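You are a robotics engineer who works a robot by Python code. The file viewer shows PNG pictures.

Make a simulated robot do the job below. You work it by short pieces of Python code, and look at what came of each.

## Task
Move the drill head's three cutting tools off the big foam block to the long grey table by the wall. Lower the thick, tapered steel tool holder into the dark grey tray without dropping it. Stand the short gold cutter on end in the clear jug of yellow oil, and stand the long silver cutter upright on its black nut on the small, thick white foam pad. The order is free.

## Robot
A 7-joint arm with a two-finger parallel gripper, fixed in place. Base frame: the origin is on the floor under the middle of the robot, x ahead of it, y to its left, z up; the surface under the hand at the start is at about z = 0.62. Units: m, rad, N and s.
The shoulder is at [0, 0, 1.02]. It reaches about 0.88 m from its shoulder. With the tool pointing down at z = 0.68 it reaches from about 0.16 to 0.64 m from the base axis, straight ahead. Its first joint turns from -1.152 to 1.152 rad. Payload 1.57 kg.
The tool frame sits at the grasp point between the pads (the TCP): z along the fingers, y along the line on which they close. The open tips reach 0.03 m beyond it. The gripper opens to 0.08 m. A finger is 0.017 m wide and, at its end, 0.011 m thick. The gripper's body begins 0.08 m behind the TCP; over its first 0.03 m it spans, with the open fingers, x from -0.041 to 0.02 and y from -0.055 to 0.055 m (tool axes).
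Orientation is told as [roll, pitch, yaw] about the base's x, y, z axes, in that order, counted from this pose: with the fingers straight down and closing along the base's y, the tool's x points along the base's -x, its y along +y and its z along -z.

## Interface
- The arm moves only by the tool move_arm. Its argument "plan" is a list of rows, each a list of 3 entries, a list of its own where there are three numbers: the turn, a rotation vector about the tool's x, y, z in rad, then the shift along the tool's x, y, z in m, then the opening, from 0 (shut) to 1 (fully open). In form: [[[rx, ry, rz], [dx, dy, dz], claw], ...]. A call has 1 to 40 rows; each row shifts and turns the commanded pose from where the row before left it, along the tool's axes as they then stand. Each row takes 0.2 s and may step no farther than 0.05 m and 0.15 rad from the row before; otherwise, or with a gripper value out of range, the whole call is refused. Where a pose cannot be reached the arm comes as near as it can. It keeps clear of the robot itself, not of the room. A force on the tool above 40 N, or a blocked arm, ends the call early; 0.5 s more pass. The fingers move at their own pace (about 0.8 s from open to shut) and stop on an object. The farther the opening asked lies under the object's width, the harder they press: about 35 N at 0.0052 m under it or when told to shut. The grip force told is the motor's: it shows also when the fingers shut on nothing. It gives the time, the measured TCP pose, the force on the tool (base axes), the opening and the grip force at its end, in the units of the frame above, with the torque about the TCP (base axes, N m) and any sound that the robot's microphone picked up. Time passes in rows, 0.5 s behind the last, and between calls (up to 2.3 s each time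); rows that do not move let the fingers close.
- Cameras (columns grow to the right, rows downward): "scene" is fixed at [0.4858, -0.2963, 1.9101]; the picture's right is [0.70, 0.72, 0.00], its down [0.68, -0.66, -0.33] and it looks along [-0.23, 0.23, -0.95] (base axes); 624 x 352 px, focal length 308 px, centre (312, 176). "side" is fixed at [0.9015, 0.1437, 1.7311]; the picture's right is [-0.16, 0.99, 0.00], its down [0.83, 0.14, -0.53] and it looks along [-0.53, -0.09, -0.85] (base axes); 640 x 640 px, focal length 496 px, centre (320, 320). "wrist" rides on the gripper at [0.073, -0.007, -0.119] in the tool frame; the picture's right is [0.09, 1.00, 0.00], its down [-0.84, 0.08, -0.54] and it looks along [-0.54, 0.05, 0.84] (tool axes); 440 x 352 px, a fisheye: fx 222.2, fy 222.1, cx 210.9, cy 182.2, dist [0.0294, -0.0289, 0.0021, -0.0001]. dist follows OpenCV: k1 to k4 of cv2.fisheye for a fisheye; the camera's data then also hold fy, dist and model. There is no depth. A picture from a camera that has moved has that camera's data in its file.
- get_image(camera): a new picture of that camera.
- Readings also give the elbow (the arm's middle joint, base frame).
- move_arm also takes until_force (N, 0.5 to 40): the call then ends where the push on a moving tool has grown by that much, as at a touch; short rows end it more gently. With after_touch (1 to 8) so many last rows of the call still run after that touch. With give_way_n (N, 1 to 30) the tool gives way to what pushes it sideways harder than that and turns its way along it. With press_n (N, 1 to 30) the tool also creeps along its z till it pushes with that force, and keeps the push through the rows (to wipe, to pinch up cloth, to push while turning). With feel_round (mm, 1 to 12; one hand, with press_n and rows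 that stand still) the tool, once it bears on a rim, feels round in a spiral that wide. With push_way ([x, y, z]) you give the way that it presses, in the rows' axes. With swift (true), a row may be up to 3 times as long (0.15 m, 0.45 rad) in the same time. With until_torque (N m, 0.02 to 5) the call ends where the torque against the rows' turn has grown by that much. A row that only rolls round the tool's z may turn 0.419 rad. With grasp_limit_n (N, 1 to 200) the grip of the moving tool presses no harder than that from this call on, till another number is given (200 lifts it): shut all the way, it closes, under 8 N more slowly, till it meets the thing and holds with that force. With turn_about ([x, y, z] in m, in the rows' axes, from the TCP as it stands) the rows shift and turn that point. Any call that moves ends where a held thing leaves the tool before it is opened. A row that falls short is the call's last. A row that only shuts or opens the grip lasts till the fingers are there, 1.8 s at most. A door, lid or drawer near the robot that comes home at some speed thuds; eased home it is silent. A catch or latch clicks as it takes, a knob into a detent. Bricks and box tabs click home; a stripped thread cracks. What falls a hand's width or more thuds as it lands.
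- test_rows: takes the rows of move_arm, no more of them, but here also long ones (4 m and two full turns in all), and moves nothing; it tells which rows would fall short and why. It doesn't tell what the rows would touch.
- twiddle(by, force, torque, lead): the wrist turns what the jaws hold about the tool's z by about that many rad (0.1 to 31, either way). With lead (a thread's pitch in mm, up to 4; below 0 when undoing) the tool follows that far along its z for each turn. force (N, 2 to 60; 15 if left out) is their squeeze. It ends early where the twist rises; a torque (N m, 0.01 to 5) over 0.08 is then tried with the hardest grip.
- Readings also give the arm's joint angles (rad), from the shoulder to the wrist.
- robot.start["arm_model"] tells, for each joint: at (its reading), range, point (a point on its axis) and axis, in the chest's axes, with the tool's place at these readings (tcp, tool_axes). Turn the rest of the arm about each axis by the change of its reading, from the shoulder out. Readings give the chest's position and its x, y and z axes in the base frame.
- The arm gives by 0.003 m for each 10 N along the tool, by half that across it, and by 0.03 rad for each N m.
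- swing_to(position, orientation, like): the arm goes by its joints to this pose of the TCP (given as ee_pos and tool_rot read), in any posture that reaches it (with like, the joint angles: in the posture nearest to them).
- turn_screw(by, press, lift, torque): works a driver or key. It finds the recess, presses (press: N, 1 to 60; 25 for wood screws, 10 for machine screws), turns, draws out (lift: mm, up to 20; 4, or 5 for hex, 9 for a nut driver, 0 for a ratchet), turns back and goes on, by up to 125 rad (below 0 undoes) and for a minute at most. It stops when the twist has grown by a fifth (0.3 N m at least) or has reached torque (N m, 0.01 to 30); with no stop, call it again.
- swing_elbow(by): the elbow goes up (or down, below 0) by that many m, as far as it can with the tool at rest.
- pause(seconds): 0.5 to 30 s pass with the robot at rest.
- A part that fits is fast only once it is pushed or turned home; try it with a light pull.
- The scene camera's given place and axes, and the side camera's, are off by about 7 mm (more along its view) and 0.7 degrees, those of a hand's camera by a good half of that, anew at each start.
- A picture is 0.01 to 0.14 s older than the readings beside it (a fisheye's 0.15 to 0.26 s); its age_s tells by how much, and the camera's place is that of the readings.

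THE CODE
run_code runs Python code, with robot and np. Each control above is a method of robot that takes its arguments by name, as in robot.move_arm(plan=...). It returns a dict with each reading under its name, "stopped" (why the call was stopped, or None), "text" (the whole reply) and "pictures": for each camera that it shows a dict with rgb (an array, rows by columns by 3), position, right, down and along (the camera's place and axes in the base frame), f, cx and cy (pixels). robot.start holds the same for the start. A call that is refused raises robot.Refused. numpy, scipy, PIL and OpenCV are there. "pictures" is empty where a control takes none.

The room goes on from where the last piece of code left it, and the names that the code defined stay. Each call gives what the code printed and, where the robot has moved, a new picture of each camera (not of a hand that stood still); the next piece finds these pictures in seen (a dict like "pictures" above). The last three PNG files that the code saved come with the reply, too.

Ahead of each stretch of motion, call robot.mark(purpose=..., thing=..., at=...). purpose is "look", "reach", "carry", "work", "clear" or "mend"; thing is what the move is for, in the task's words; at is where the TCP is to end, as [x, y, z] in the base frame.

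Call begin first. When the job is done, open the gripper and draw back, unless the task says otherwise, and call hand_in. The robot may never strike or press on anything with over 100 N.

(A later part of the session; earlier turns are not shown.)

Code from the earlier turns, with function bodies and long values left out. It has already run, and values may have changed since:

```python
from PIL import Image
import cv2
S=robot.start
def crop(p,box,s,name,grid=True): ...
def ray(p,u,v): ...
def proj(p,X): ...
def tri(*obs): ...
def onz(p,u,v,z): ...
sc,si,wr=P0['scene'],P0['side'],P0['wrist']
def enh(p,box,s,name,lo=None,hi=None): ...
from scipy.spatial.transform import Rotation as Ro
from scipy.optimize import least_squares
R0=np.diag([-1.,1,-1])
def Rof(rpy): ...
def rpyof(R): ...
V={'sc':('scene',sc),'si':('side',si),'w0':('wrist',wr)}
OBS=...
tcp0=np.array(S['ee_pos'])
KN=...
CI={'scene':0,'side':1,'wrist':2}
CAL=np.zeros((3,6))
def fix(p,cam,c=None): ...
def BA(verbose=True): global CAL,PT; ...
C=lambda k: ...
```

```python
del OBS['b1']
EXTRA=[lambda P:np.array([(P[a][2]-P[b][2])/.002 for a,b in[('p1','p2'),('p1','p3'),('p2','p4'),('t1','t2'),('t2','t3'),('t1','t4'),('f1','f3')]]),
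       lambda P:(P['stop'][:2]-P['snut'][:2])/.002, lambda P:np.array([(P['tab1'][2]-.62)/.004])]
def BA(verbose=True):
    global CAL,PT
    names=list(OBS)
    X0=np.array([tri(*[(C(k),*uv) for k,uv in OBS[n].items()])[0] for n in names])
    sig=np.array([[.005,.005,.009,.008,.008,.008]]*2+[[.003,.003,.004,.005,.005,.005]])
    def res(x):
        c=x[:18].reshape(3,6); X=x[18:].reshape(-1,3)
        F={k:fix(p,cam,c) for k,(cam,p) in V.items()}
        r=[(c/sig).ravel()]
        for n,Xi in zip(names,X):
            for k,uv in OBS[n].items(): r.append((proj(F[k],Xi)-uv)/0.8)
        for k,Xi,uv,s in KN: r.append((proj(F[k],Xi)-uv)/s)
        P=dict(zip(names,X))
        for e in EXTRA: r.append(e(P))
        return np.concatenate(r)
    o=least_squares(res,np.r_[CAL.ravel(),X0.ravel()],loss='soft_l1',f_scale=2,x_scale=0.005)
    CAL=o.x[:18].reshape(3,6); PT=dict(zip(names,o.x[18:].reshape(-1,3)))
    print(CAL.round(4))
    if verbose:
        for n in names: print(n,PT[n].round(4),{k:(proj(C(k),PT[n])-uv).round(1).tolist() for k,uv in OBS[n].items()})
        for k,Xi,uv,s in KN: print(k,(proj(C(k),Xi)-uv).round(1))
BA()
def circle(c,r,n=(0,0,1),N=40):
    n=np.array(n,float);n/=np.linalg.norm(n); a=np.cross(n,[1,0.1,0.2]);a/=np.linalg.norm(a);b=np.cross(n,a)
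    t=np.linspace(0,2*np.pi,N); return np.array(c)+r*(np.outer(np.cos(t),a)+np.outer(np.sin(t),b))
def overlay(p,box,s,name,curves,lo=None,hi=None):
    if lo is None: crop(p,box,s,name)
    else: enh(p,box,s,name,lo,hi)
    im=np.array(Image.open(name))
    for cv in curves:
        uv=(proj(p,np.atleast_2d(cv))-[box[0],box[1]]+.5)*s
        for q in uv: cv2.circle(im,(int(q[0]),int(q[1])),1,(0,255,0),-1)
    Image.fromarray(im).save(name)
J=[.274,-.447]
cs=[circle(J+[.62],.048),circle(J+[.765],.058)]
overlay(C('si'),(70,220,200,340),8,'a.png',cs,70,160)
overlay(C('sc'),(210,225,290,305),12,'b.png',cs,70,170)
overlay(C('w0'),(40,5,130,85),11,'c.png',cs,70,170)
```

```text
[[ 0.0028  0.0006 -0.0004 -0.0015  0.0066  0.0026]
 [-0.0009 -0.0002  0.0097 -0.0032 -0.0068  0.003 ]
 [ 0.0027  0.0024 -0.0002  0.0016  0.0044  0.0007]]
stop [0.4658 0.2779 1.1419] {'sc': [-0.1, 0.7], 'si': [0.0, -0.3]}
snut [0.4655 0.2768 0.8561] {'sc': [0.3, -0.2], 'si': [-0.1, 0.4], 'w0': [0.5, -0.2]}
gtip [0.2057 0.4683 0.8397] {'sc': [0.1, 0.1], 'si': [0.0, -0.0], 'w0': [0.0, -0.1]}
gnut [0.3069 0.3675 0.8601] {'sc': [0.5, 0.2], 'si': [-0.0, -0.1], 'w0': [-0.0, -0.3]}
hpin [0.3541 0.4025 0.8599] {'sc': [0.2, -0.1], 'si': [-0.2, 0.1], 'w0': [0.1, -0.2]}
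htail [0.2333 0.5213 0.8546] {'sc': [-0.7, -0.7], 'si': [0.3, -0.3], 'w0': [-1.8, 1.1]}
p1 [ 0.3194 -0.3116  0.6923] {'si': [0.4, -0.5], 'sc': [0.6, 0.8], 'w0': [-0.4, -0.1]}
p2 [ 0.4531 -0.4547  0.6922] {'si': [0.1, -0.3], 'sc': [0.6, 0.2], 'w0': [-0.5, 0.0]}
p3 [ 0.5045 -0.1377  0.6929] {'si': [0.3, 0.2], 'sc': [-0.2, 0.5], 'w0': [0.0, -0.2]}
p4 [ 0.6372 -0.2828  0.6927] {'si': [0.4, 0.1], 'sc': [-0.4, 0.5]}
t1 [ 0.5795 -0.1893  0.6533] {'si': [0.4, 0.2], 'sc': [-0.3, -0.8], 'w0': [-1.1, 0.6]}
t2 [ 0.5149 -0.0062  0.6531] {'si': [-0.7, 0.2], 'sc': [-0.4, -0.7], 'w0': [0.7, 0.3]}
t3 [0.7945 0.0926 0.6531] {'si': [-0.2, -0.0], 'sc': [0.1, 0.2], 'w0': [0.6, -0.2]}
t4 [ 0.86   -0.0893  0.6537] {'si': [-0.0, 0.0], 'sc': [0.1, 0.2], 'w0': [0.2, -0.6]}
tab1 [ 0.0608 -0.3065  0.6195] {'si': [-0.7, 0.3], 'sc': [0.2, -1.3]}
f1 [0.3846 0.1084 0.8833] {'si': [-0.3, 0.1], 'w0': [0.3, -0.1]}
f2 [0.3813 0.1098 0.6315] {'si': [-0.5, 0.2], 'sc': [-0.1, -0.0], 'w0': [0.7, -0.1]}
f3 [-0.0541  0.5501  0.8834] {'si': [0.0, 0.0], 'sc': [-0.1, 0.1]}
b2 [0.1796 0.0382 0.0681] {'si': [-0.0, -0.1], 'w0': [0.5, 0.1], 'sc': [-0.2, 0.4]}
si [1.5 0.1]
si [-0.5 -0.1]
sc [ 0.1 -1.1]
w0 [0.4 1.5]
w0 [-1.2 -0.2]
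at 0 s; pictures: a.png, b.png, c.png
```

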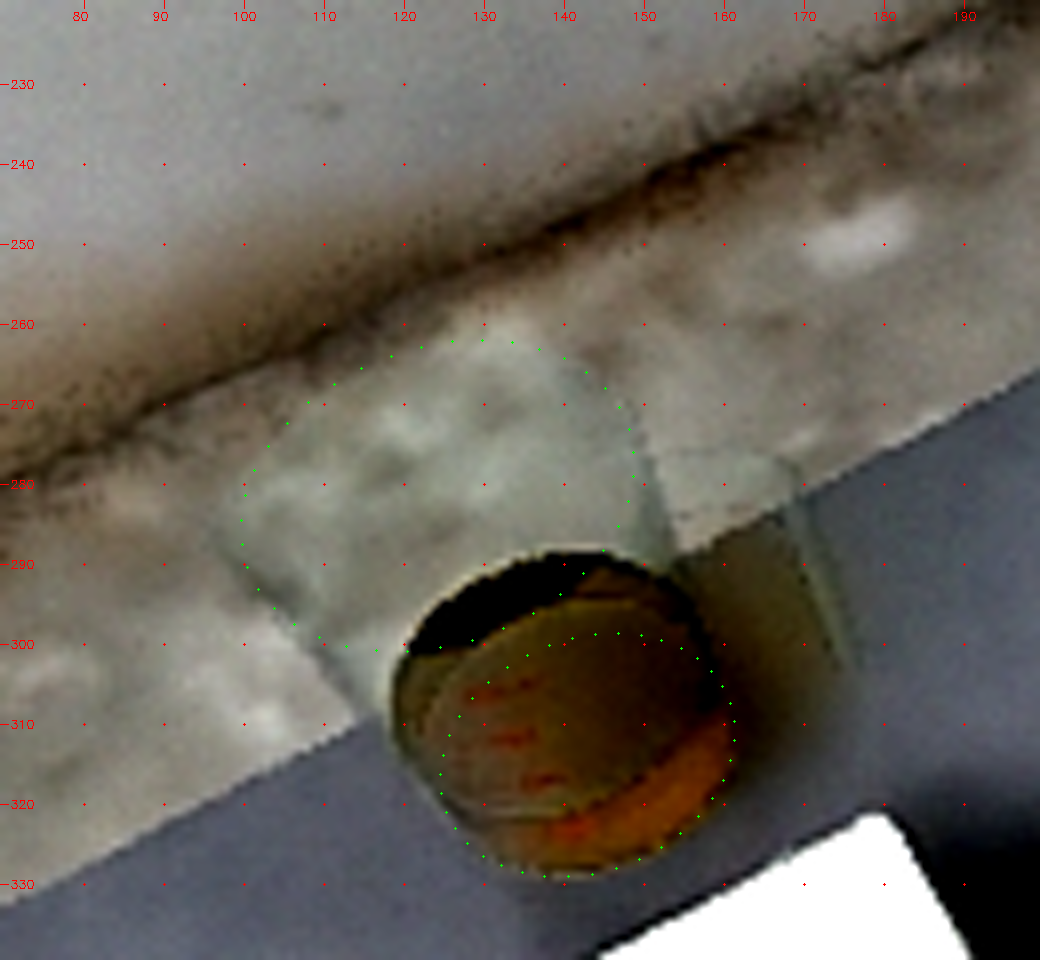

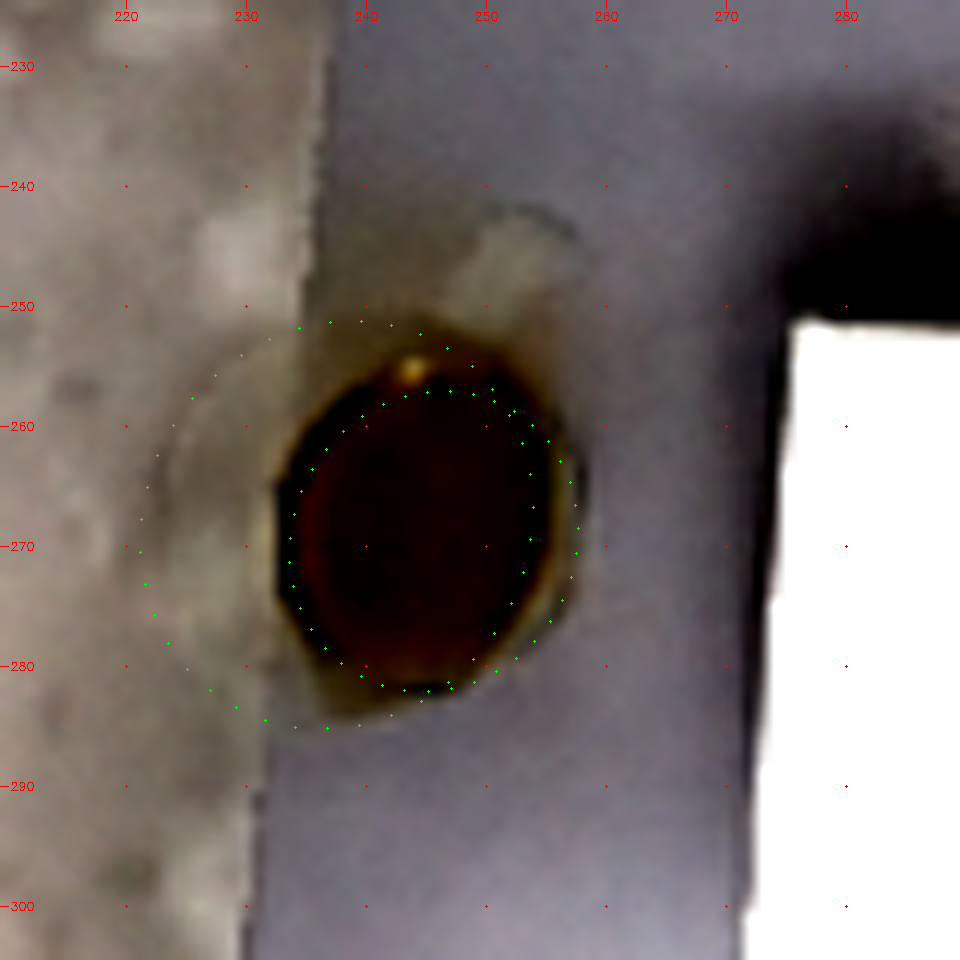

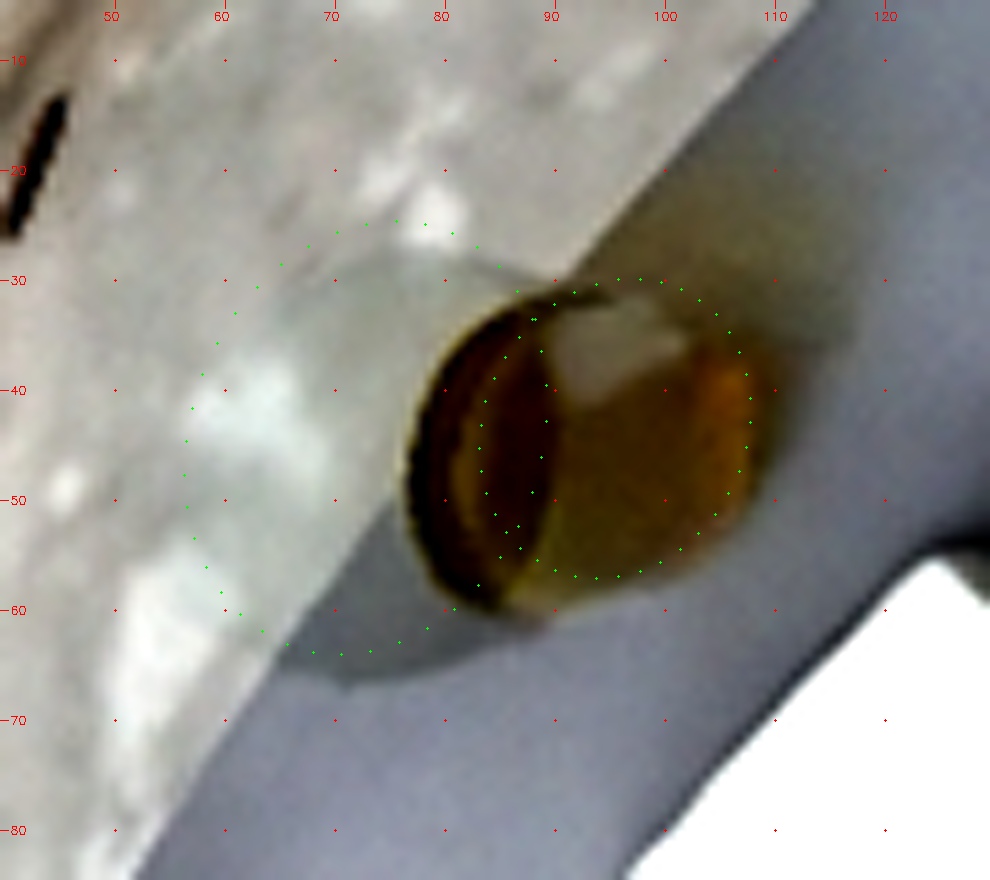

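```python
from scipy.interpolate import PchipInterpolator, CubicSpline
AM=S['arm_model']; AQ=np.array(AM['at']); AP=np.array(AM['point']); AX=np.array(AM['axis']); CH=np.array(S['chest position']); RG=np.array(AM['range'])
def FK(q):
    R=np.eye(3);t=np.zeros(3);pts=[]
    for i in range(7):
        pts.append(R@AP[i]+t+CH)
        Ri=Ro.from_rotvec(AX[i]/np.linalg.norm(AX[i])*(q[i]-AQ[i])).as_matrix()
        t=t+R@(AP[i]-Ri@AP[i]); R=R@Ri
    return R@np.array(AM['tcp'])+t+CH, R@np.array(AM['tool_axes']).T, np.array(pts)
D=np.pi/180
def ori(yaw,out=0,roll=0):
    # yaw: heading (deg); out: fingers lean toward the heading (deg)
    return Ro.from_euler('xyz',[roll*D,-out*D,yaw*D]).as_matrix()@R0
CMD={'p':np.array(S['ee_pos']),'R':Rof(S['tool_rot']),'g':1.0}
def path(wps,v=0.035,w=0.10,nmin=3,start=None):
    st=start or CMD
    ps=[st['p']]+[np.array(a[0],float) for a in wps]; Rs=[st['R']]+[a[1] for a in wps]; gs=[st['g']]+[a[2] for a in wps]
    rv=np.array([Ro.from_matrix(R@Rs[0].T).as_rotvec() for R in Rs]); ps=np.array(ps)
    d=[max(np.linalg.norm(ps[i+1]-ps[i])/v,Ro.from_matrix(Rs[i+1]@Rs[i].T).magnitude()/w,1e-3) for i in range(len(wps))]
    s=np.r_[0,np.cumsum(d)]; f=PchipInterpolator(s,np.c_[ps,rv,gs])
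    n=max(nmin,int(np.ceil(s[-1]+2.4)))
    k=np.arange(n); sp=np.minimum(1,np.minimum(k+.7,n-k-.3)/3.); u=np.cumsum(sp)/sp.sum()*s[-1]
    return [(y[:3],Ro.from_rotvec(y[3:6]).as_matrix()@Rs[0],float(np.clip(y[6],0,1))) for y in f(u)]
def rows(poses,start=None):
    st=start or CMD; p,R=st['p'],st['R']; out=[]
    for p2,R2,g in poses:
        out.append([Ro.from_matrix(R.T@R2).as_rotvec().tolist(),(R.T@(p2-p)).tolist(),g]); p,R=p2,R2
    return out
def go(poses,**kw):
    global LAST
    r=robot.move_arm(plan=rows(poses),**kw); LAST=r
    CMD.update(p=np.array(poses[-1][0]),R=poses[-1][1],g=poses[-1][2])
    print(r['text'])
    print('err',(np.array(r['ee_pos'])-CMD['p']).round(4),Ro.from_matrix(Rof(r['tool_rot'])@CMD['R'].T).as_rotvec().round(3))
    if r['stopped']: CMD.update(p=np.array(r['ee_pos']),R=Rof(r['tool_rot']))
    return r
def test(poses): print(len(poses),robot.test_rows(plan=rows(poses))['text'])
Gs=np.array([.4657,.2775,1.10]); Rs_=ori(31,40)
pre=Gs-Rs_[:,2]*0.085
pl=path([([.385,.12,1.215],ori(18,24),1),(pre,Rs_,0.9)])
test(pl)
test([(pre,Rs_,1),(Gs,Rs_,1),(Gs+[0,0,.11],Rs_,1),(np.array([.54,0,1.2]),ori(0,40),1),(np.array([.478,-.297,.96]),ori(-32,40),1)])
print(pre)
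# the white pipe
for uv in [(388,167),(500,100),(620,28)]:
    o,d=ray(C('si'),*uv); o2,a=ray(C('sc'),296.5,90); _,b=ray(C('sc'),353,2); n=np.cross(a,b); print(o+d*((o2-o)@n)/(d@n))
```

```text
12 every row is in reach
5 every row is in reach
[0.418867   0.24935989 1.16511378]
[-0.02712714  0.14091268  0.93433279]
[-0.00910475  0.33515609  1.13829144]
[0.00458059 0.47968376 1.29075882]
at 0 s; pictures: scene, wrist, side
```

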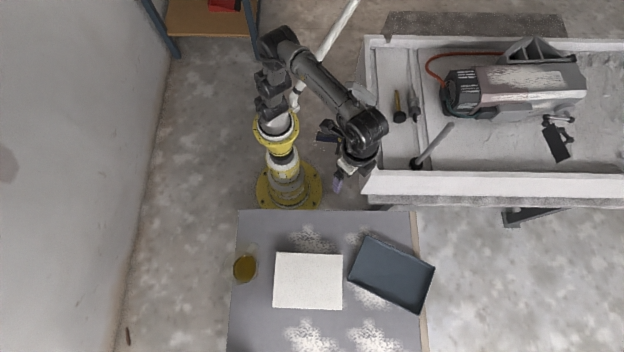

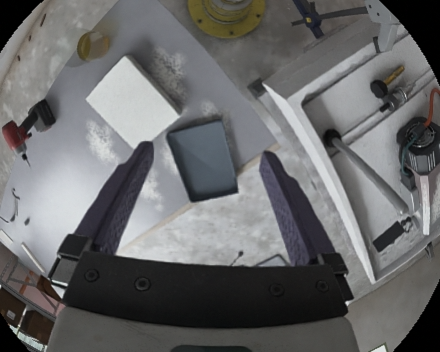

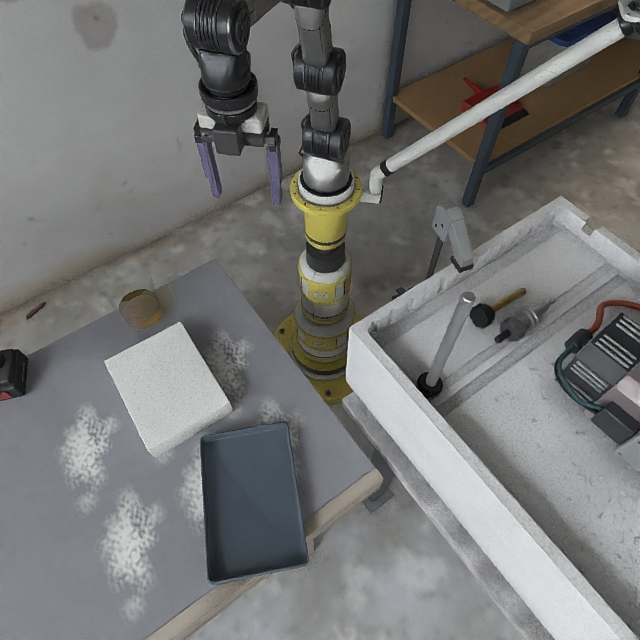

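```python
pre=Gs-Rs_[:,2]*0.10
pl=path([([.385,.11,1.215],ori(17,23),1),(pre,Rs_,0.8)])
robot.mark(purpose="reach",thing="long silver cutter",at=Gs.tolist())
r=go(pl)
```

```text
t: 2.9
ee_pos: [0.4105, 0.2441, 1.1767]
tool_rot: [0.0, -0.697, 0.542]
wrist_force: [0.5, -0.2, 0.0]
ft_torque: [-0.02, 0.01, 0.01]
grip_width: 0.0651
gripper_force: 0.1
joint angles: [-0.534, -0.019, 0.134, 1.684, 0.005, 0.642, -0.009]
elbow: [0.0422, 0.0239, 1.3857]
joints allow a turn about the tool's z of: [2.967, -2.967]
chest position: [0.0006, 0.0002, 1.0201]
chest axes: [[1.0, 0.0, 0.0], [0.0, 1.0, 0.0], [0.0, 0.0, 1.0]]
err [-0.0001 -0.0003  0.0001] [-0.001  0.001  0.001]
at 3 s; pictures: scene, wrist, side
```

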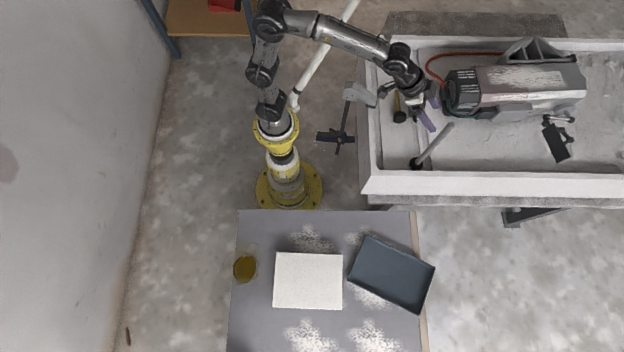

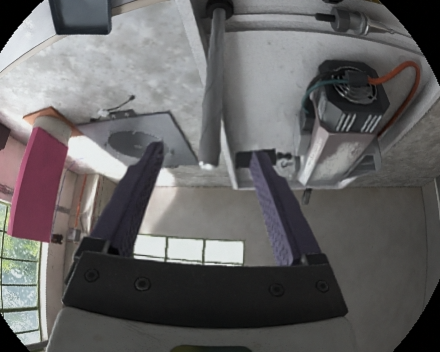

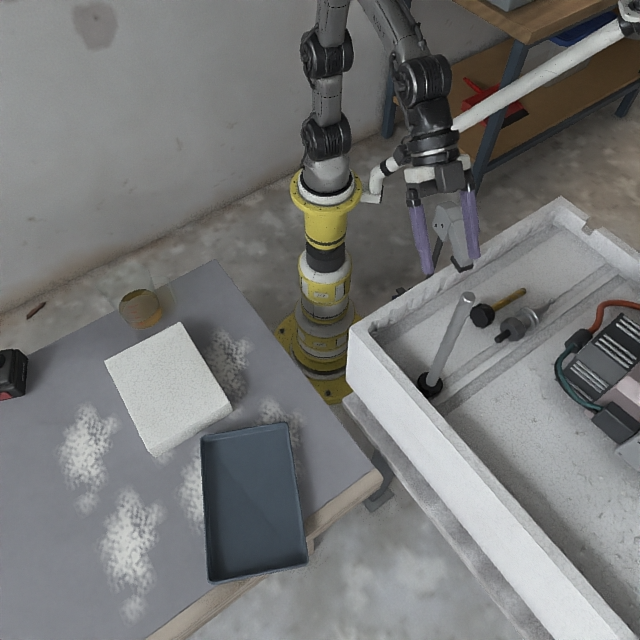

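```python
V['w1']=('wrist',seen['wrist']);V['si1']=('side',seen['side']);V['sc1']=('scene',seen['scene'])
p1_,R1_=np.array(r['ee_pos']),Rof(r['tool_rot'])
cs=[circle([.4657,.2775,z],.01) for z in(1.142,1.1,1.0,.86)]+[circle([.4657,.2775,z],.025) for z in(.856,.832)]+[p1_+R1_@[0,y,.029] for y in(-.037,.037)]
overlay(C('w1'),(140,0,290,180),6,'a.png',cs)
overlay(C('si1'),(390,230,510,410),6,'b.png',cs)
overlay(C('w1'),(300,0,410,60),9,'c.png',[PT['hpin'],PT['htail']])
```

```text
at 3 s; pictures: a.png, b.png, c.png
```

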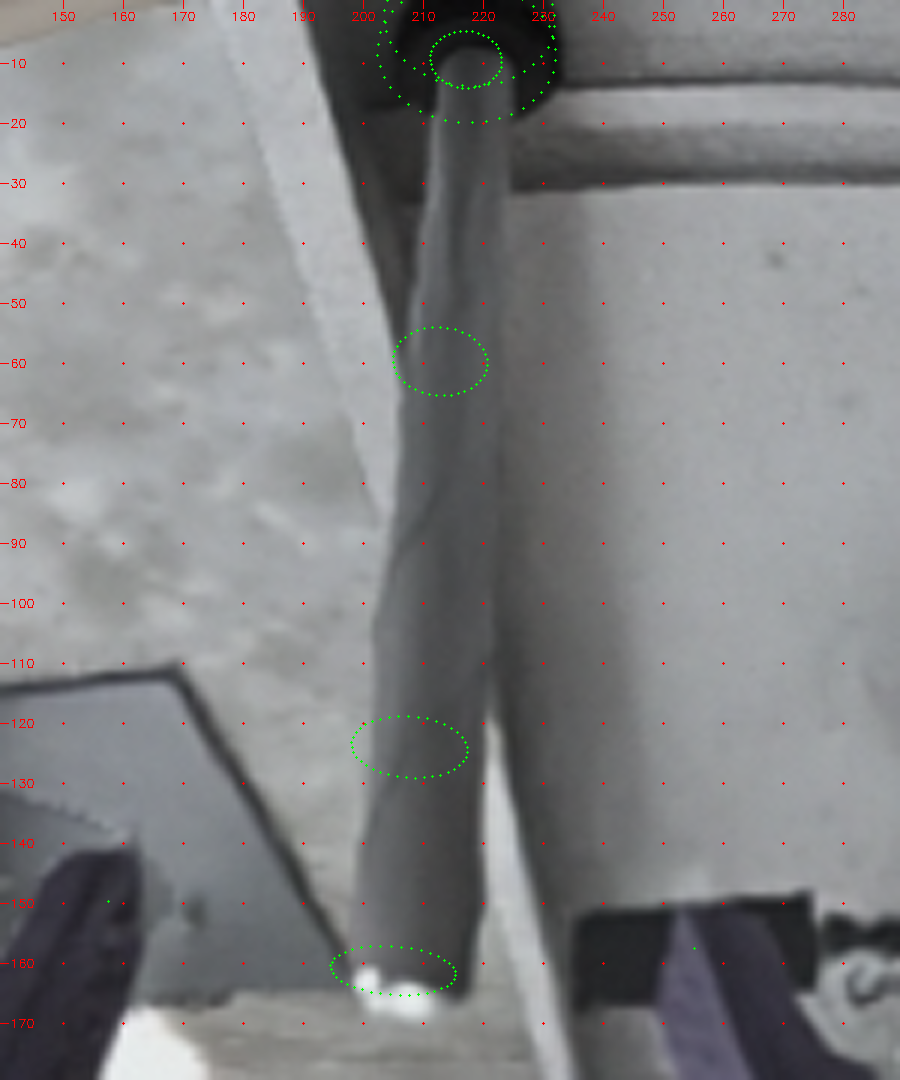

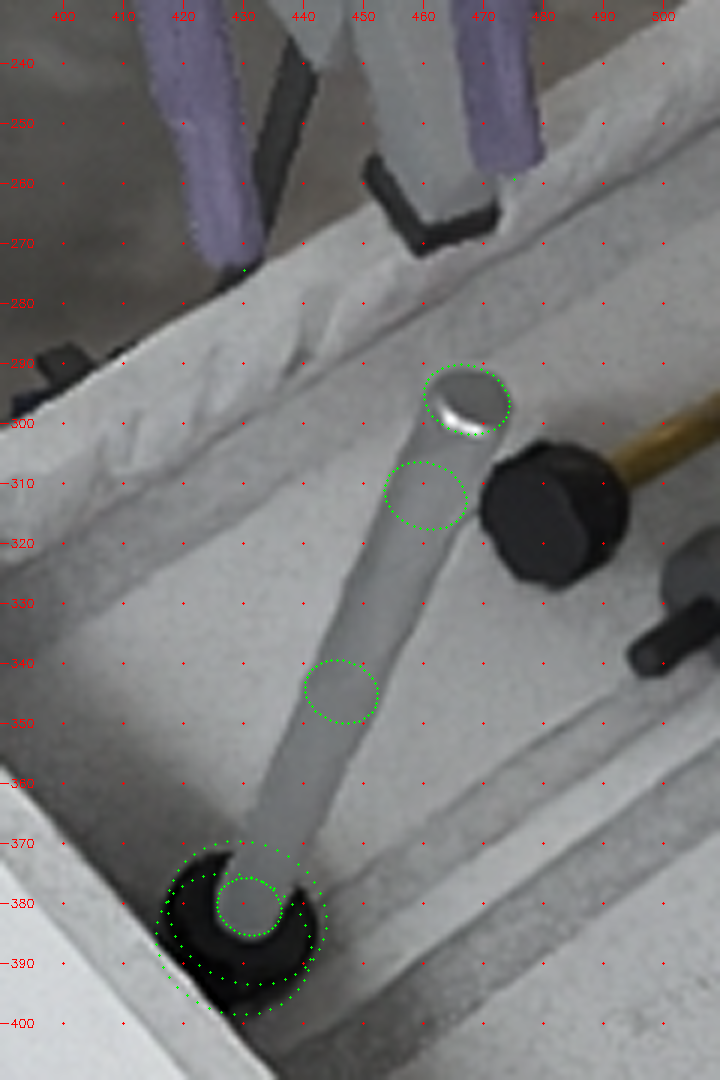

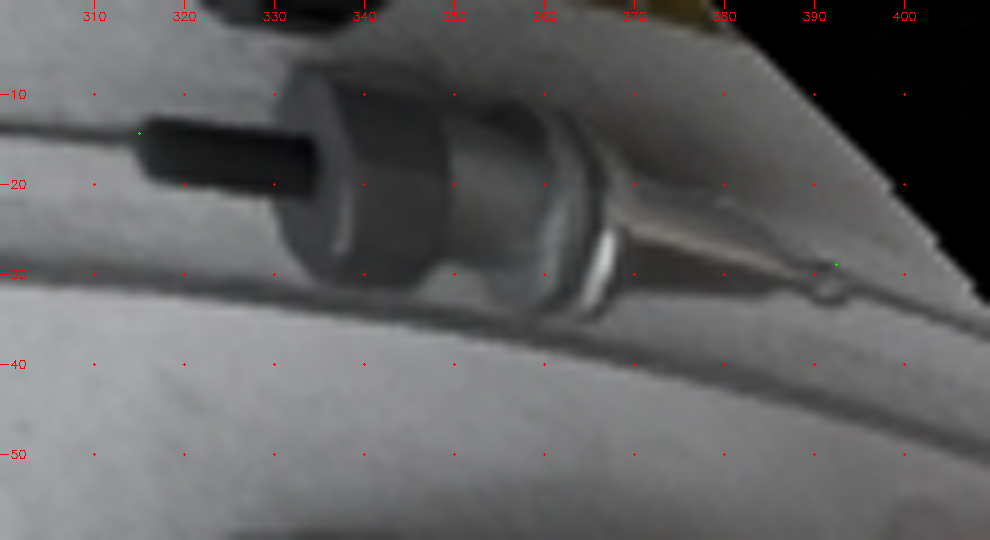

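```python
OBS['stop']['w1']=(207.8,164);OBS['snut']['w1']=(218.7,11.5);OBS['hpin']['w1']=(316,16);OBS['htail']['w1']=(393,31.3);del OBS['htail']['w0']
KN+=[('si1',p1_+R1_@[0,-.037,.029],(427.7,272),1.2),('si1',p1_+R1_@[0,.037,.029],(474.8,256.3),1.2)]
BA(False)
for n in('stop','snut','hpin','htail','gtip','gnut','p1','p4'):print(n,PT[n].round(4))
Gs=np.r_[PT['stop'][:2],PT['stop'][2]-.04]
assert np.linalg.norm(Gs-[.4657,.2775,1.10])<.008
robot.mark(purpose="reach",thing="long silver cutter",at=Gs.tolist())
pl=path([(Gs,Rs_,0.62)],v=.025)+[(Gs,Rs_,0.)]
r=go(pl)
```

```text
[[ 0.0029  0.0007 -0.0067 -0.0008  0.0065  0.0038]
 [-0.0006  0.0034  0.003  -0.0015 -0.0054  0.0045]
 [ 0.0019  0.0019 -0.0024  0.0011  0.0062  0.0007]]
stop [0.468  0.2815 1.1421]
snut [0.4674 0.2808 0.8541]
hpin [0.3537 0.4081 0.8553]
htail [0.2341 0.5271 0.8527]
gtip [0.2033 0.4751 0.8345]
gnut [0.3057 0.3729 0.8554]
p1 [ 0.3185 -0.313   0.6882]
p4 [ 0.6391 -0.2842  0.6886]
t: 5.1
ee_pos: [0.4678, 0.2823, 1.1019]
tool_rot: [0.0, -0.7, 0.539]
wrist_force: [0.8, 0.0, 0.1]
ft_torque: [0.01, -0.04, 0.0]
grip_width: 0.0208
gripper_force: 34.8
joint angles: [-0.543, 0.169, 0.213, 1.607, -0.002, 0.454, 0.002]
elbow: [0.1092, 0.0626, 1.3604]
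joints allow a turn about the tool's z of: [2.967, -2.967]
chest position: [0.0006, 0.0002, 1.0201]
chest axes: [[1.0, 0.0, 0.0], [0.0, 1.0, 0.0], [0.0, 0.0, 1.0]]
err [-0.0002  0.0008 -0.0002] [ 0.001 -0.002 -0.002]
at 5 s; pictures: scene, wrist, side
```

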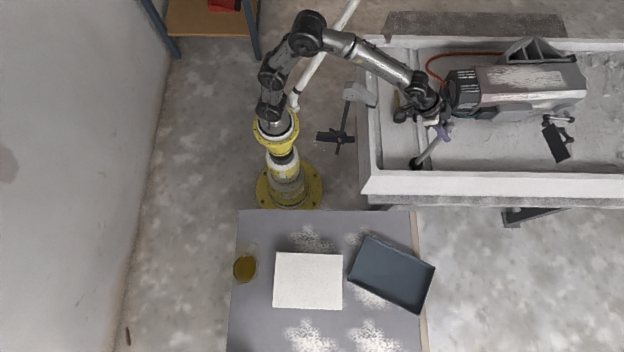

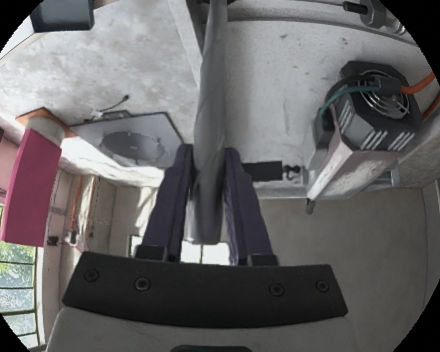

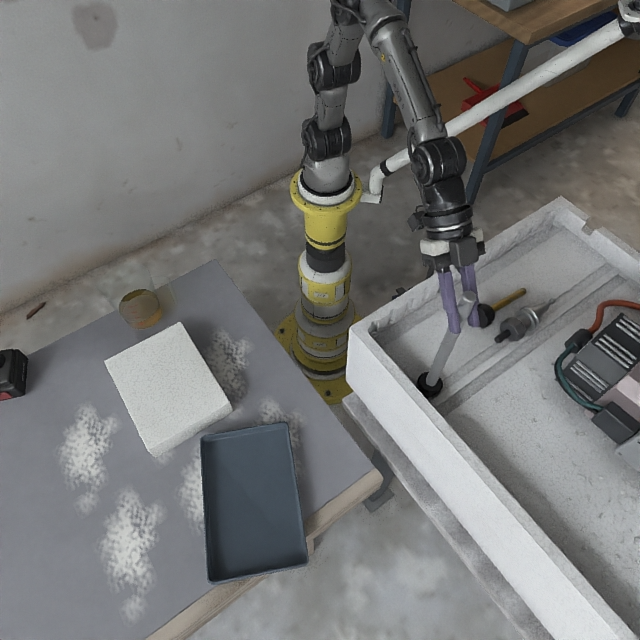

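```python
Pc=np.array([.479,-.298]); Rp=ori(-32,40)
robot.mark(purpose="carry",thing="long silver cutter",at=[.479,-.298,.964])
pl=path([(Gs+[0,0,.075],Rs_,0),([.485,.235,1.205],ori(26,40),0),([.53,.07,1.2],ori(7.5,40),0),([.53,-.15,1.13],ori(-16,40),0),(np.r_[Pc,1.04],Rp,0),(np.r_[Pc,.992],Rp,0)],v=.028)
r=go(pl)
```

```text
t: 11.4
ee_pos: [0.4802, -0.2978, 0.9927]
tool_rot: [0.004, -0.698, -0.56]
wrist_force: [0.1, 0.2, -4.5]
ft_torque: [0.01, -0.02, 0.0]
grip_width: 0.0208
gripper_force: 34.9
joint angles: [0.555, 0.262, 0.389, 1.625, 0.002, 0.171, 0.002]
elbow: [0.1544, -0.0914, 1.3271]
joints allow a turn about the tool's z of: [2.967, -2.967]
chest position: [0.0006, 0.0002, 1.0201]
chest axes: [[1.0, 0.0, 0.0], [0.0, 1.0, 0.0], [0.0, 0.0, 1.0]]
err [0.0012 0.0002 0.0007] [ 0.003 -0.002  0.001]
at 11 s; pictures: scene, wrist, side
```

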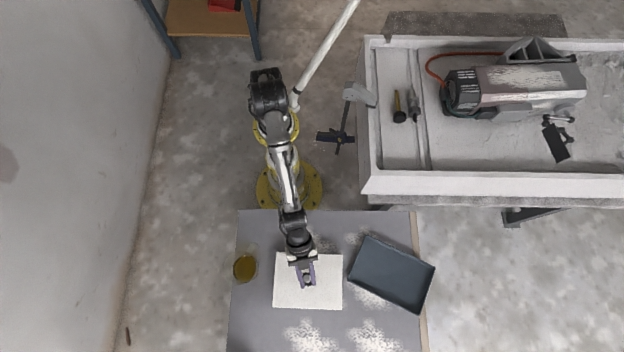

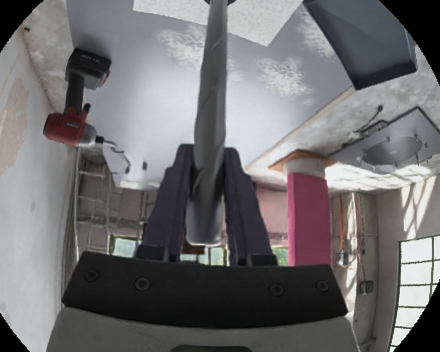

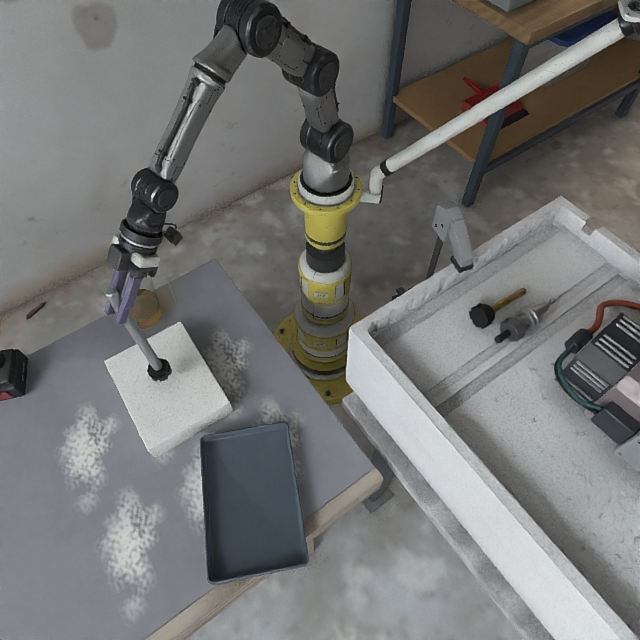

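```python
V['w2']=('wrist',seen['wrist']);V['si2']=('side',seen['side']);V['sc2']=('scene',seen['scene']); p2_,R2_=np.array(r['ee_pos']),Rof(r['tool_rot'])
pl=[(np.r_[Pc,z],Rp,0.) for z in np.arange(.989,.945,-.003)]
r=go(pl,until_force=3)
```

```text
t: 14.9
ee_pos: [0.4784, -0.2991, 0.9532]
tool_rot: [0.005, -0.696, -0.56]
wrist_force: [-0.5, 0.2, -3.2]
ft_torque: [-0.04, -0.07, 0.0]
grip_width: 0.0208
gripper_force: 34.8
joint angles: [0.559, 0.347, 0.354, 1.689, 0.049, 0.052, -0.047]
elbow: [0.1732, -0.1069, 1.3138]
joints allow a turn about the tool's z of: [3.665, -3.665]
chest position: [0.0006, 0.0002, 1.0201]
chest axes: [[1.0, 0.0, 0.0], [0.0, 1.0, 0.0], [0.0, 0.0, 1.0]]
stopped in row 15: the force on the tool changed by as much as was asked; the commanded pose now lies on the row's line, as far along as the tool got
err [-0.0006 -0.0011  0.0062] [ 0.004 -0.     0.002]
at 15 s; pictures: scene, wrist, side
```

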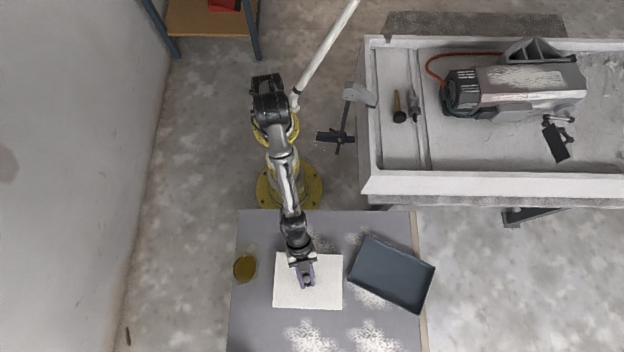

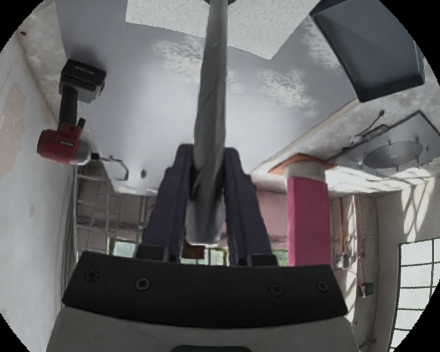

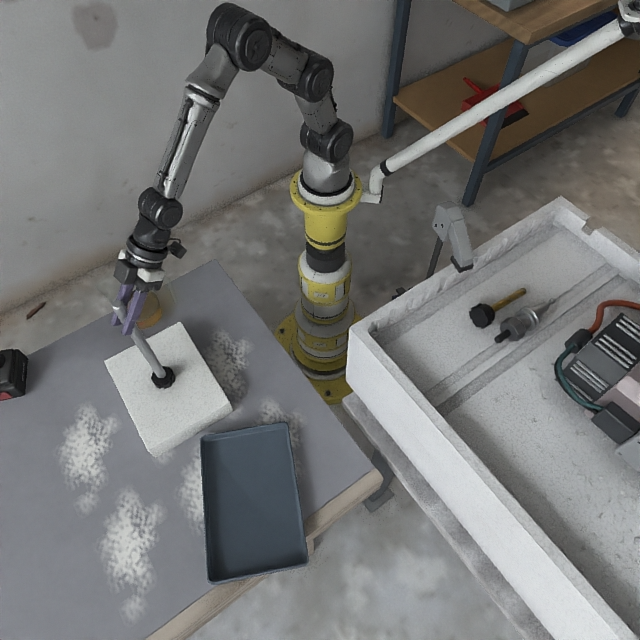

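```python
CMD.update(p=np.r_[Pc,r['ee_pos'][2]],R=Rp)
V['w3']=('wrist',seen['wrist']);V['si3']=('side',seen['side']);V['sc3']=('scene',seen['scene']); p3_,R3_=np.array(r['ee_pos']),Rof(r['tool_rot'])
def model(a,b,prof):
    u=(b-a)/np.linalg.norm(b-a); return [circle(a+u*s,rr,u,30) for s,rr in prof]
HP=[(0,.006),(.035,.006),(.035,.025),(.06,.025),(.06,.02),(.09,.02),(.09,.025),(.105,.025),(.105,.016),(.15,.008),(.168,.005)]
GP=[(0,.024),(.025,.024),(.025,.007),(.145,.007)]
cs=model(PT['hpin'],PT['htail'],HP)+model(PT['gnut'],PT['gtip'],GP)
overlay(C('si3'),(460,275,565,355),10,'a.png',cs)
overlay(C('w1'),(300,0,410,60),9,'b.png',cs)
cs=[circle(p3_+[0,0,z],.01) for z in(.04,-.248)]+[circle(p3_+[0,0,z],.024) for z in(-.248,-.27)]+[p3_+R3_@[0,y,.029] for y in(-.015,.015)]
overlay(C('si3'),(95,280,195,400),8,'c.png',cs)
```

```text
at 15 s; pictures: a.png, b.png, c.png
```

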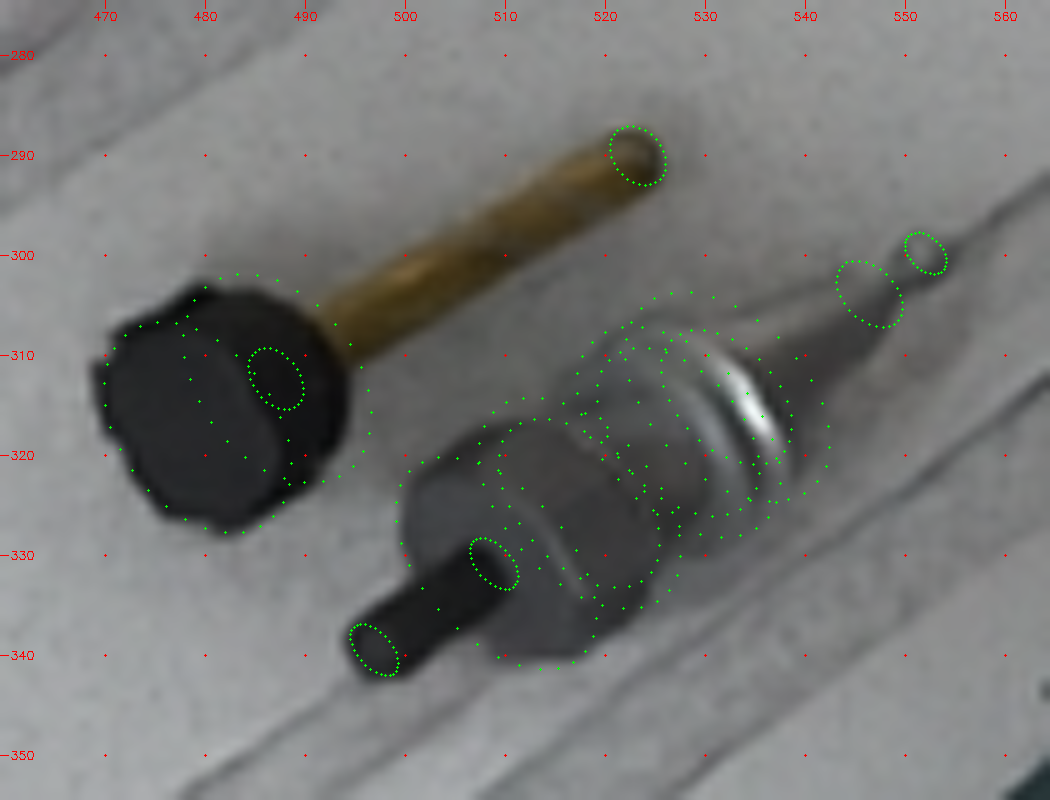

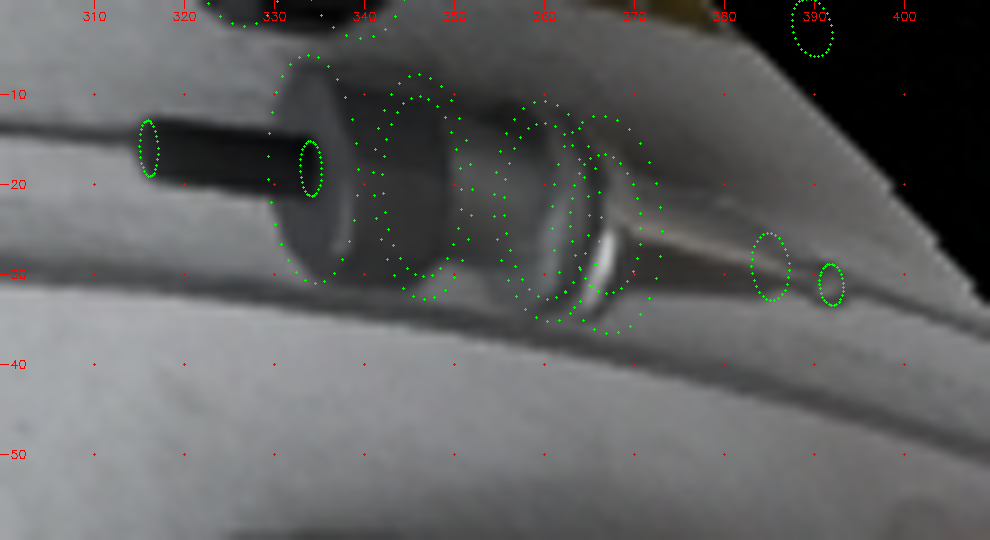

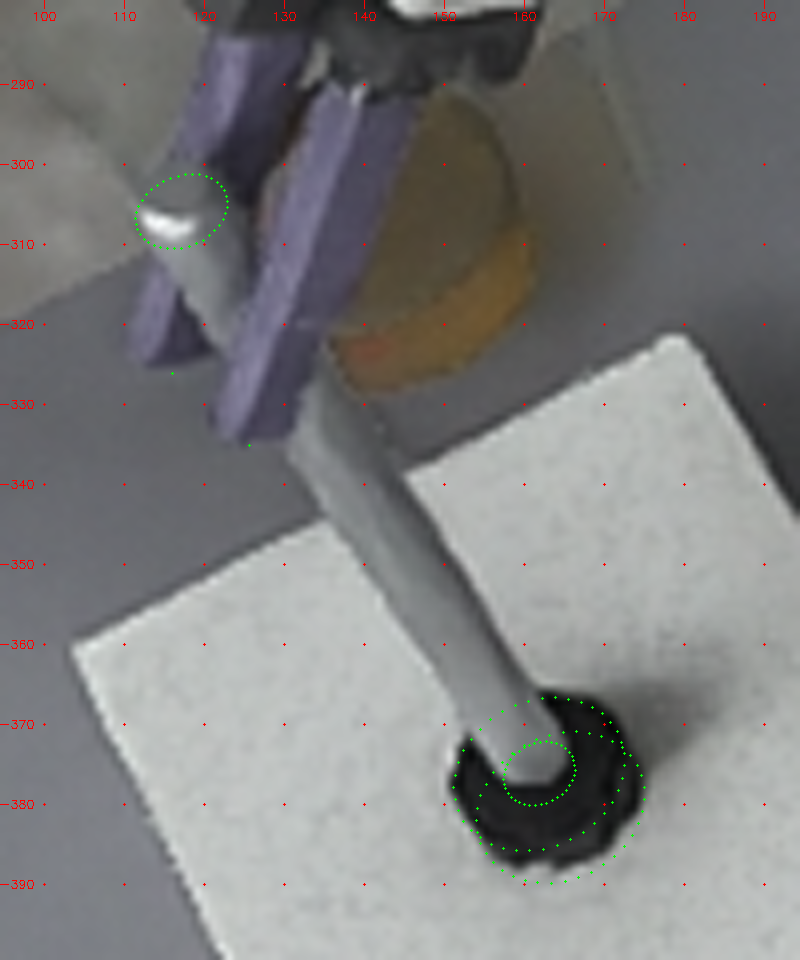

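```python
uH=(PT['htail']-PT['hpin']);uH/=np.linalg.norm(uH)
Rh=ori(135,7); Gh=PT['hpin']+uH*.069-Rh[:,2]*.011
print(Gh)
pc=CMD['p']-[0,0,.0007]; back=pc-Rp[:,2]*.10
rel=[(pc,Rp,0.),(pc,Rp,.6)]+path([(back,Rp,.8)],v=.03,start=dict(p=pc,R=Rp,g=.6))
preH=Gh-Rh[:,2]*.085
pl=path([([.44,-.10,1.07],ori(5,27),.8),([.42,.17,1.06],ori(70,14),.8),([.335,.41,1.01],ori(128,7),.8),(preH,Rh,.8)],v=.04,w=.125,start=dict(p=back,R=Rp,g=.8))
t=robot.test_rows(plan=rows(rel+pl))['text'];print(len(rel),len(pl),t)
rr=rows(rel+pl);mx=(max(np.linalg.norm(a[0]) for a in rr),max(np.linalg.norm(a[1]) for a in rr));print(mx)
if 'every row is in reach' in t and mx[0]<.15 and mx[1]<.05:
    robot.mark(purpose="clear",thing="long silver cutter",at=back.tolist())
    r=go(rel)
    if not r['stopped']:
        robot.mark(purpose="reach",thing="thick, tapered steel tool holder",at=Gh.tolist())
        r=go(pl)
```

```text
[0.3057222  0.4558457  0.86517231]
8 28 every row is in reach
(np.float64(0.13588605797457554), np.float64(0.03402934961598702))
t: 17.1
ee_pos: [0.4241, -0.2639, 1.0289]
tool_rot: [0.004, -0.703, -0.557]
wrist_force: [-0.1, 0.4, 0.4]
ft_torque: [-0.01, -0.01, -0.01]
grip_width: 0.0631
gripper_force: 0.0
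joint angles: [0.559, 0.089, 0.318, 1.864, 0.016, 0.168, -0.014]
elbow: [0.098, -0.0604, 1.3628]
joints allow a turn about the tool's z of: [2.967, -2.967]
chest position: [0.0006, 0.0002, 1.0201]
chest axes: [[1.0, 0.0, 0.0], [0.0, 1.0, 0.0], [0.0, 0.0, 1.0]]
err [-0.0004  0.     -0.0002] [ 0.    -0.006  0.004]
t: 23.1
ee_pos: [0.3115, 0.4468, 0.9501]
tool_rot: [0.001, -0.124, 2.358]
wrist_force: [0.4, 0.0, 0.0]
ft_torque: [0.0, -0.01, -0.01]
grip_width: 0.0631
gripper_force: 0.1
joint angles: [-0.913, 0.642, 0.197, 1.18, 0.136, 1.11, -1.504]
elbow: [0.1665, 0.2111, 1.272]
joints allow a turn about the tool's z of: [4.363, -1.396]
chest position: [0.0006, 0.0002, 1.0201]
chest axes: [[1.0, 0.0, 0.0], [0.0, 1.0, 0.0], [0.0, 0.0, 1.0]]
err [-0.0015 -0.0017  0.0006] [0.001 0.002 0.002]
at 23 s; pictures: scene, wrist, side
```

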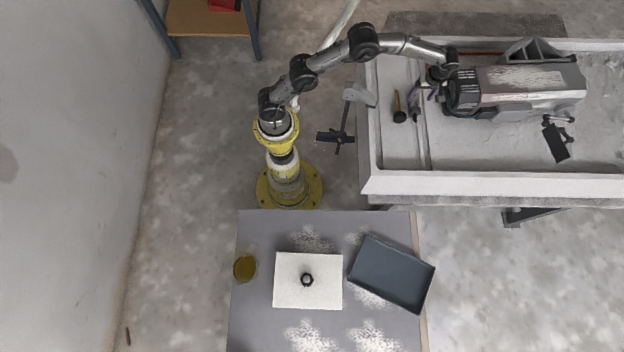

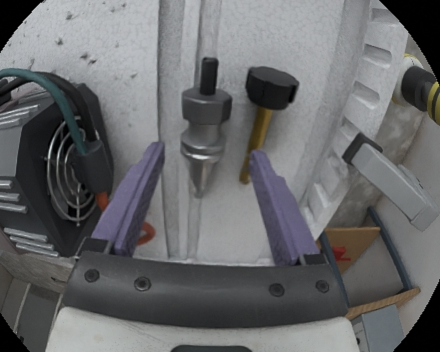

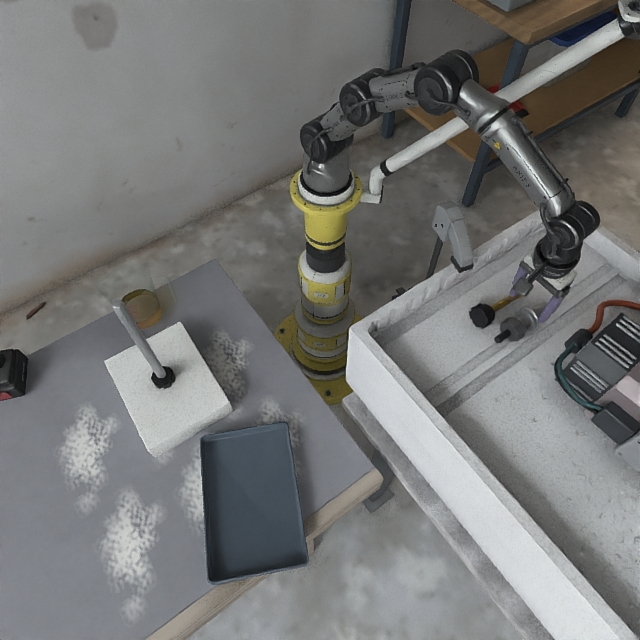

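```python
V['w4']=('wrist',seen['wrist']);V['si4']=('side',seen['side']);V['sc4']=('scene',seen['scene']); p4_,R4_=np.array(r['ee_pos']),Rof(r['tool_rot'])
HP=[(0,.006),(.035,.006),(.035,.024),(.057,.024),(.057,.02),(.081,.02),(.081,.024),(.096,.024),(.168,.005)]
GP=[(0,.024),(.02,.024),(.02,.007),(.145,.007)]
cs=model(PT['hpin'],PT['htail'],HP)+model(PT['gnut'],PT['gtip'],GP)
overlay(C('w4'),(145,45,315,210),6,'a.png',cs)
crop(C('w4'),(145,45,315,210),6,'b.png')
overlay(C('si4'),(480,250,590,350),8,'c.png',[p4_+R4_@[0,y,.029] for y in(-.036,.036)])
```

```text
at 23 s; pictures: a.png, b.png, c.png
```

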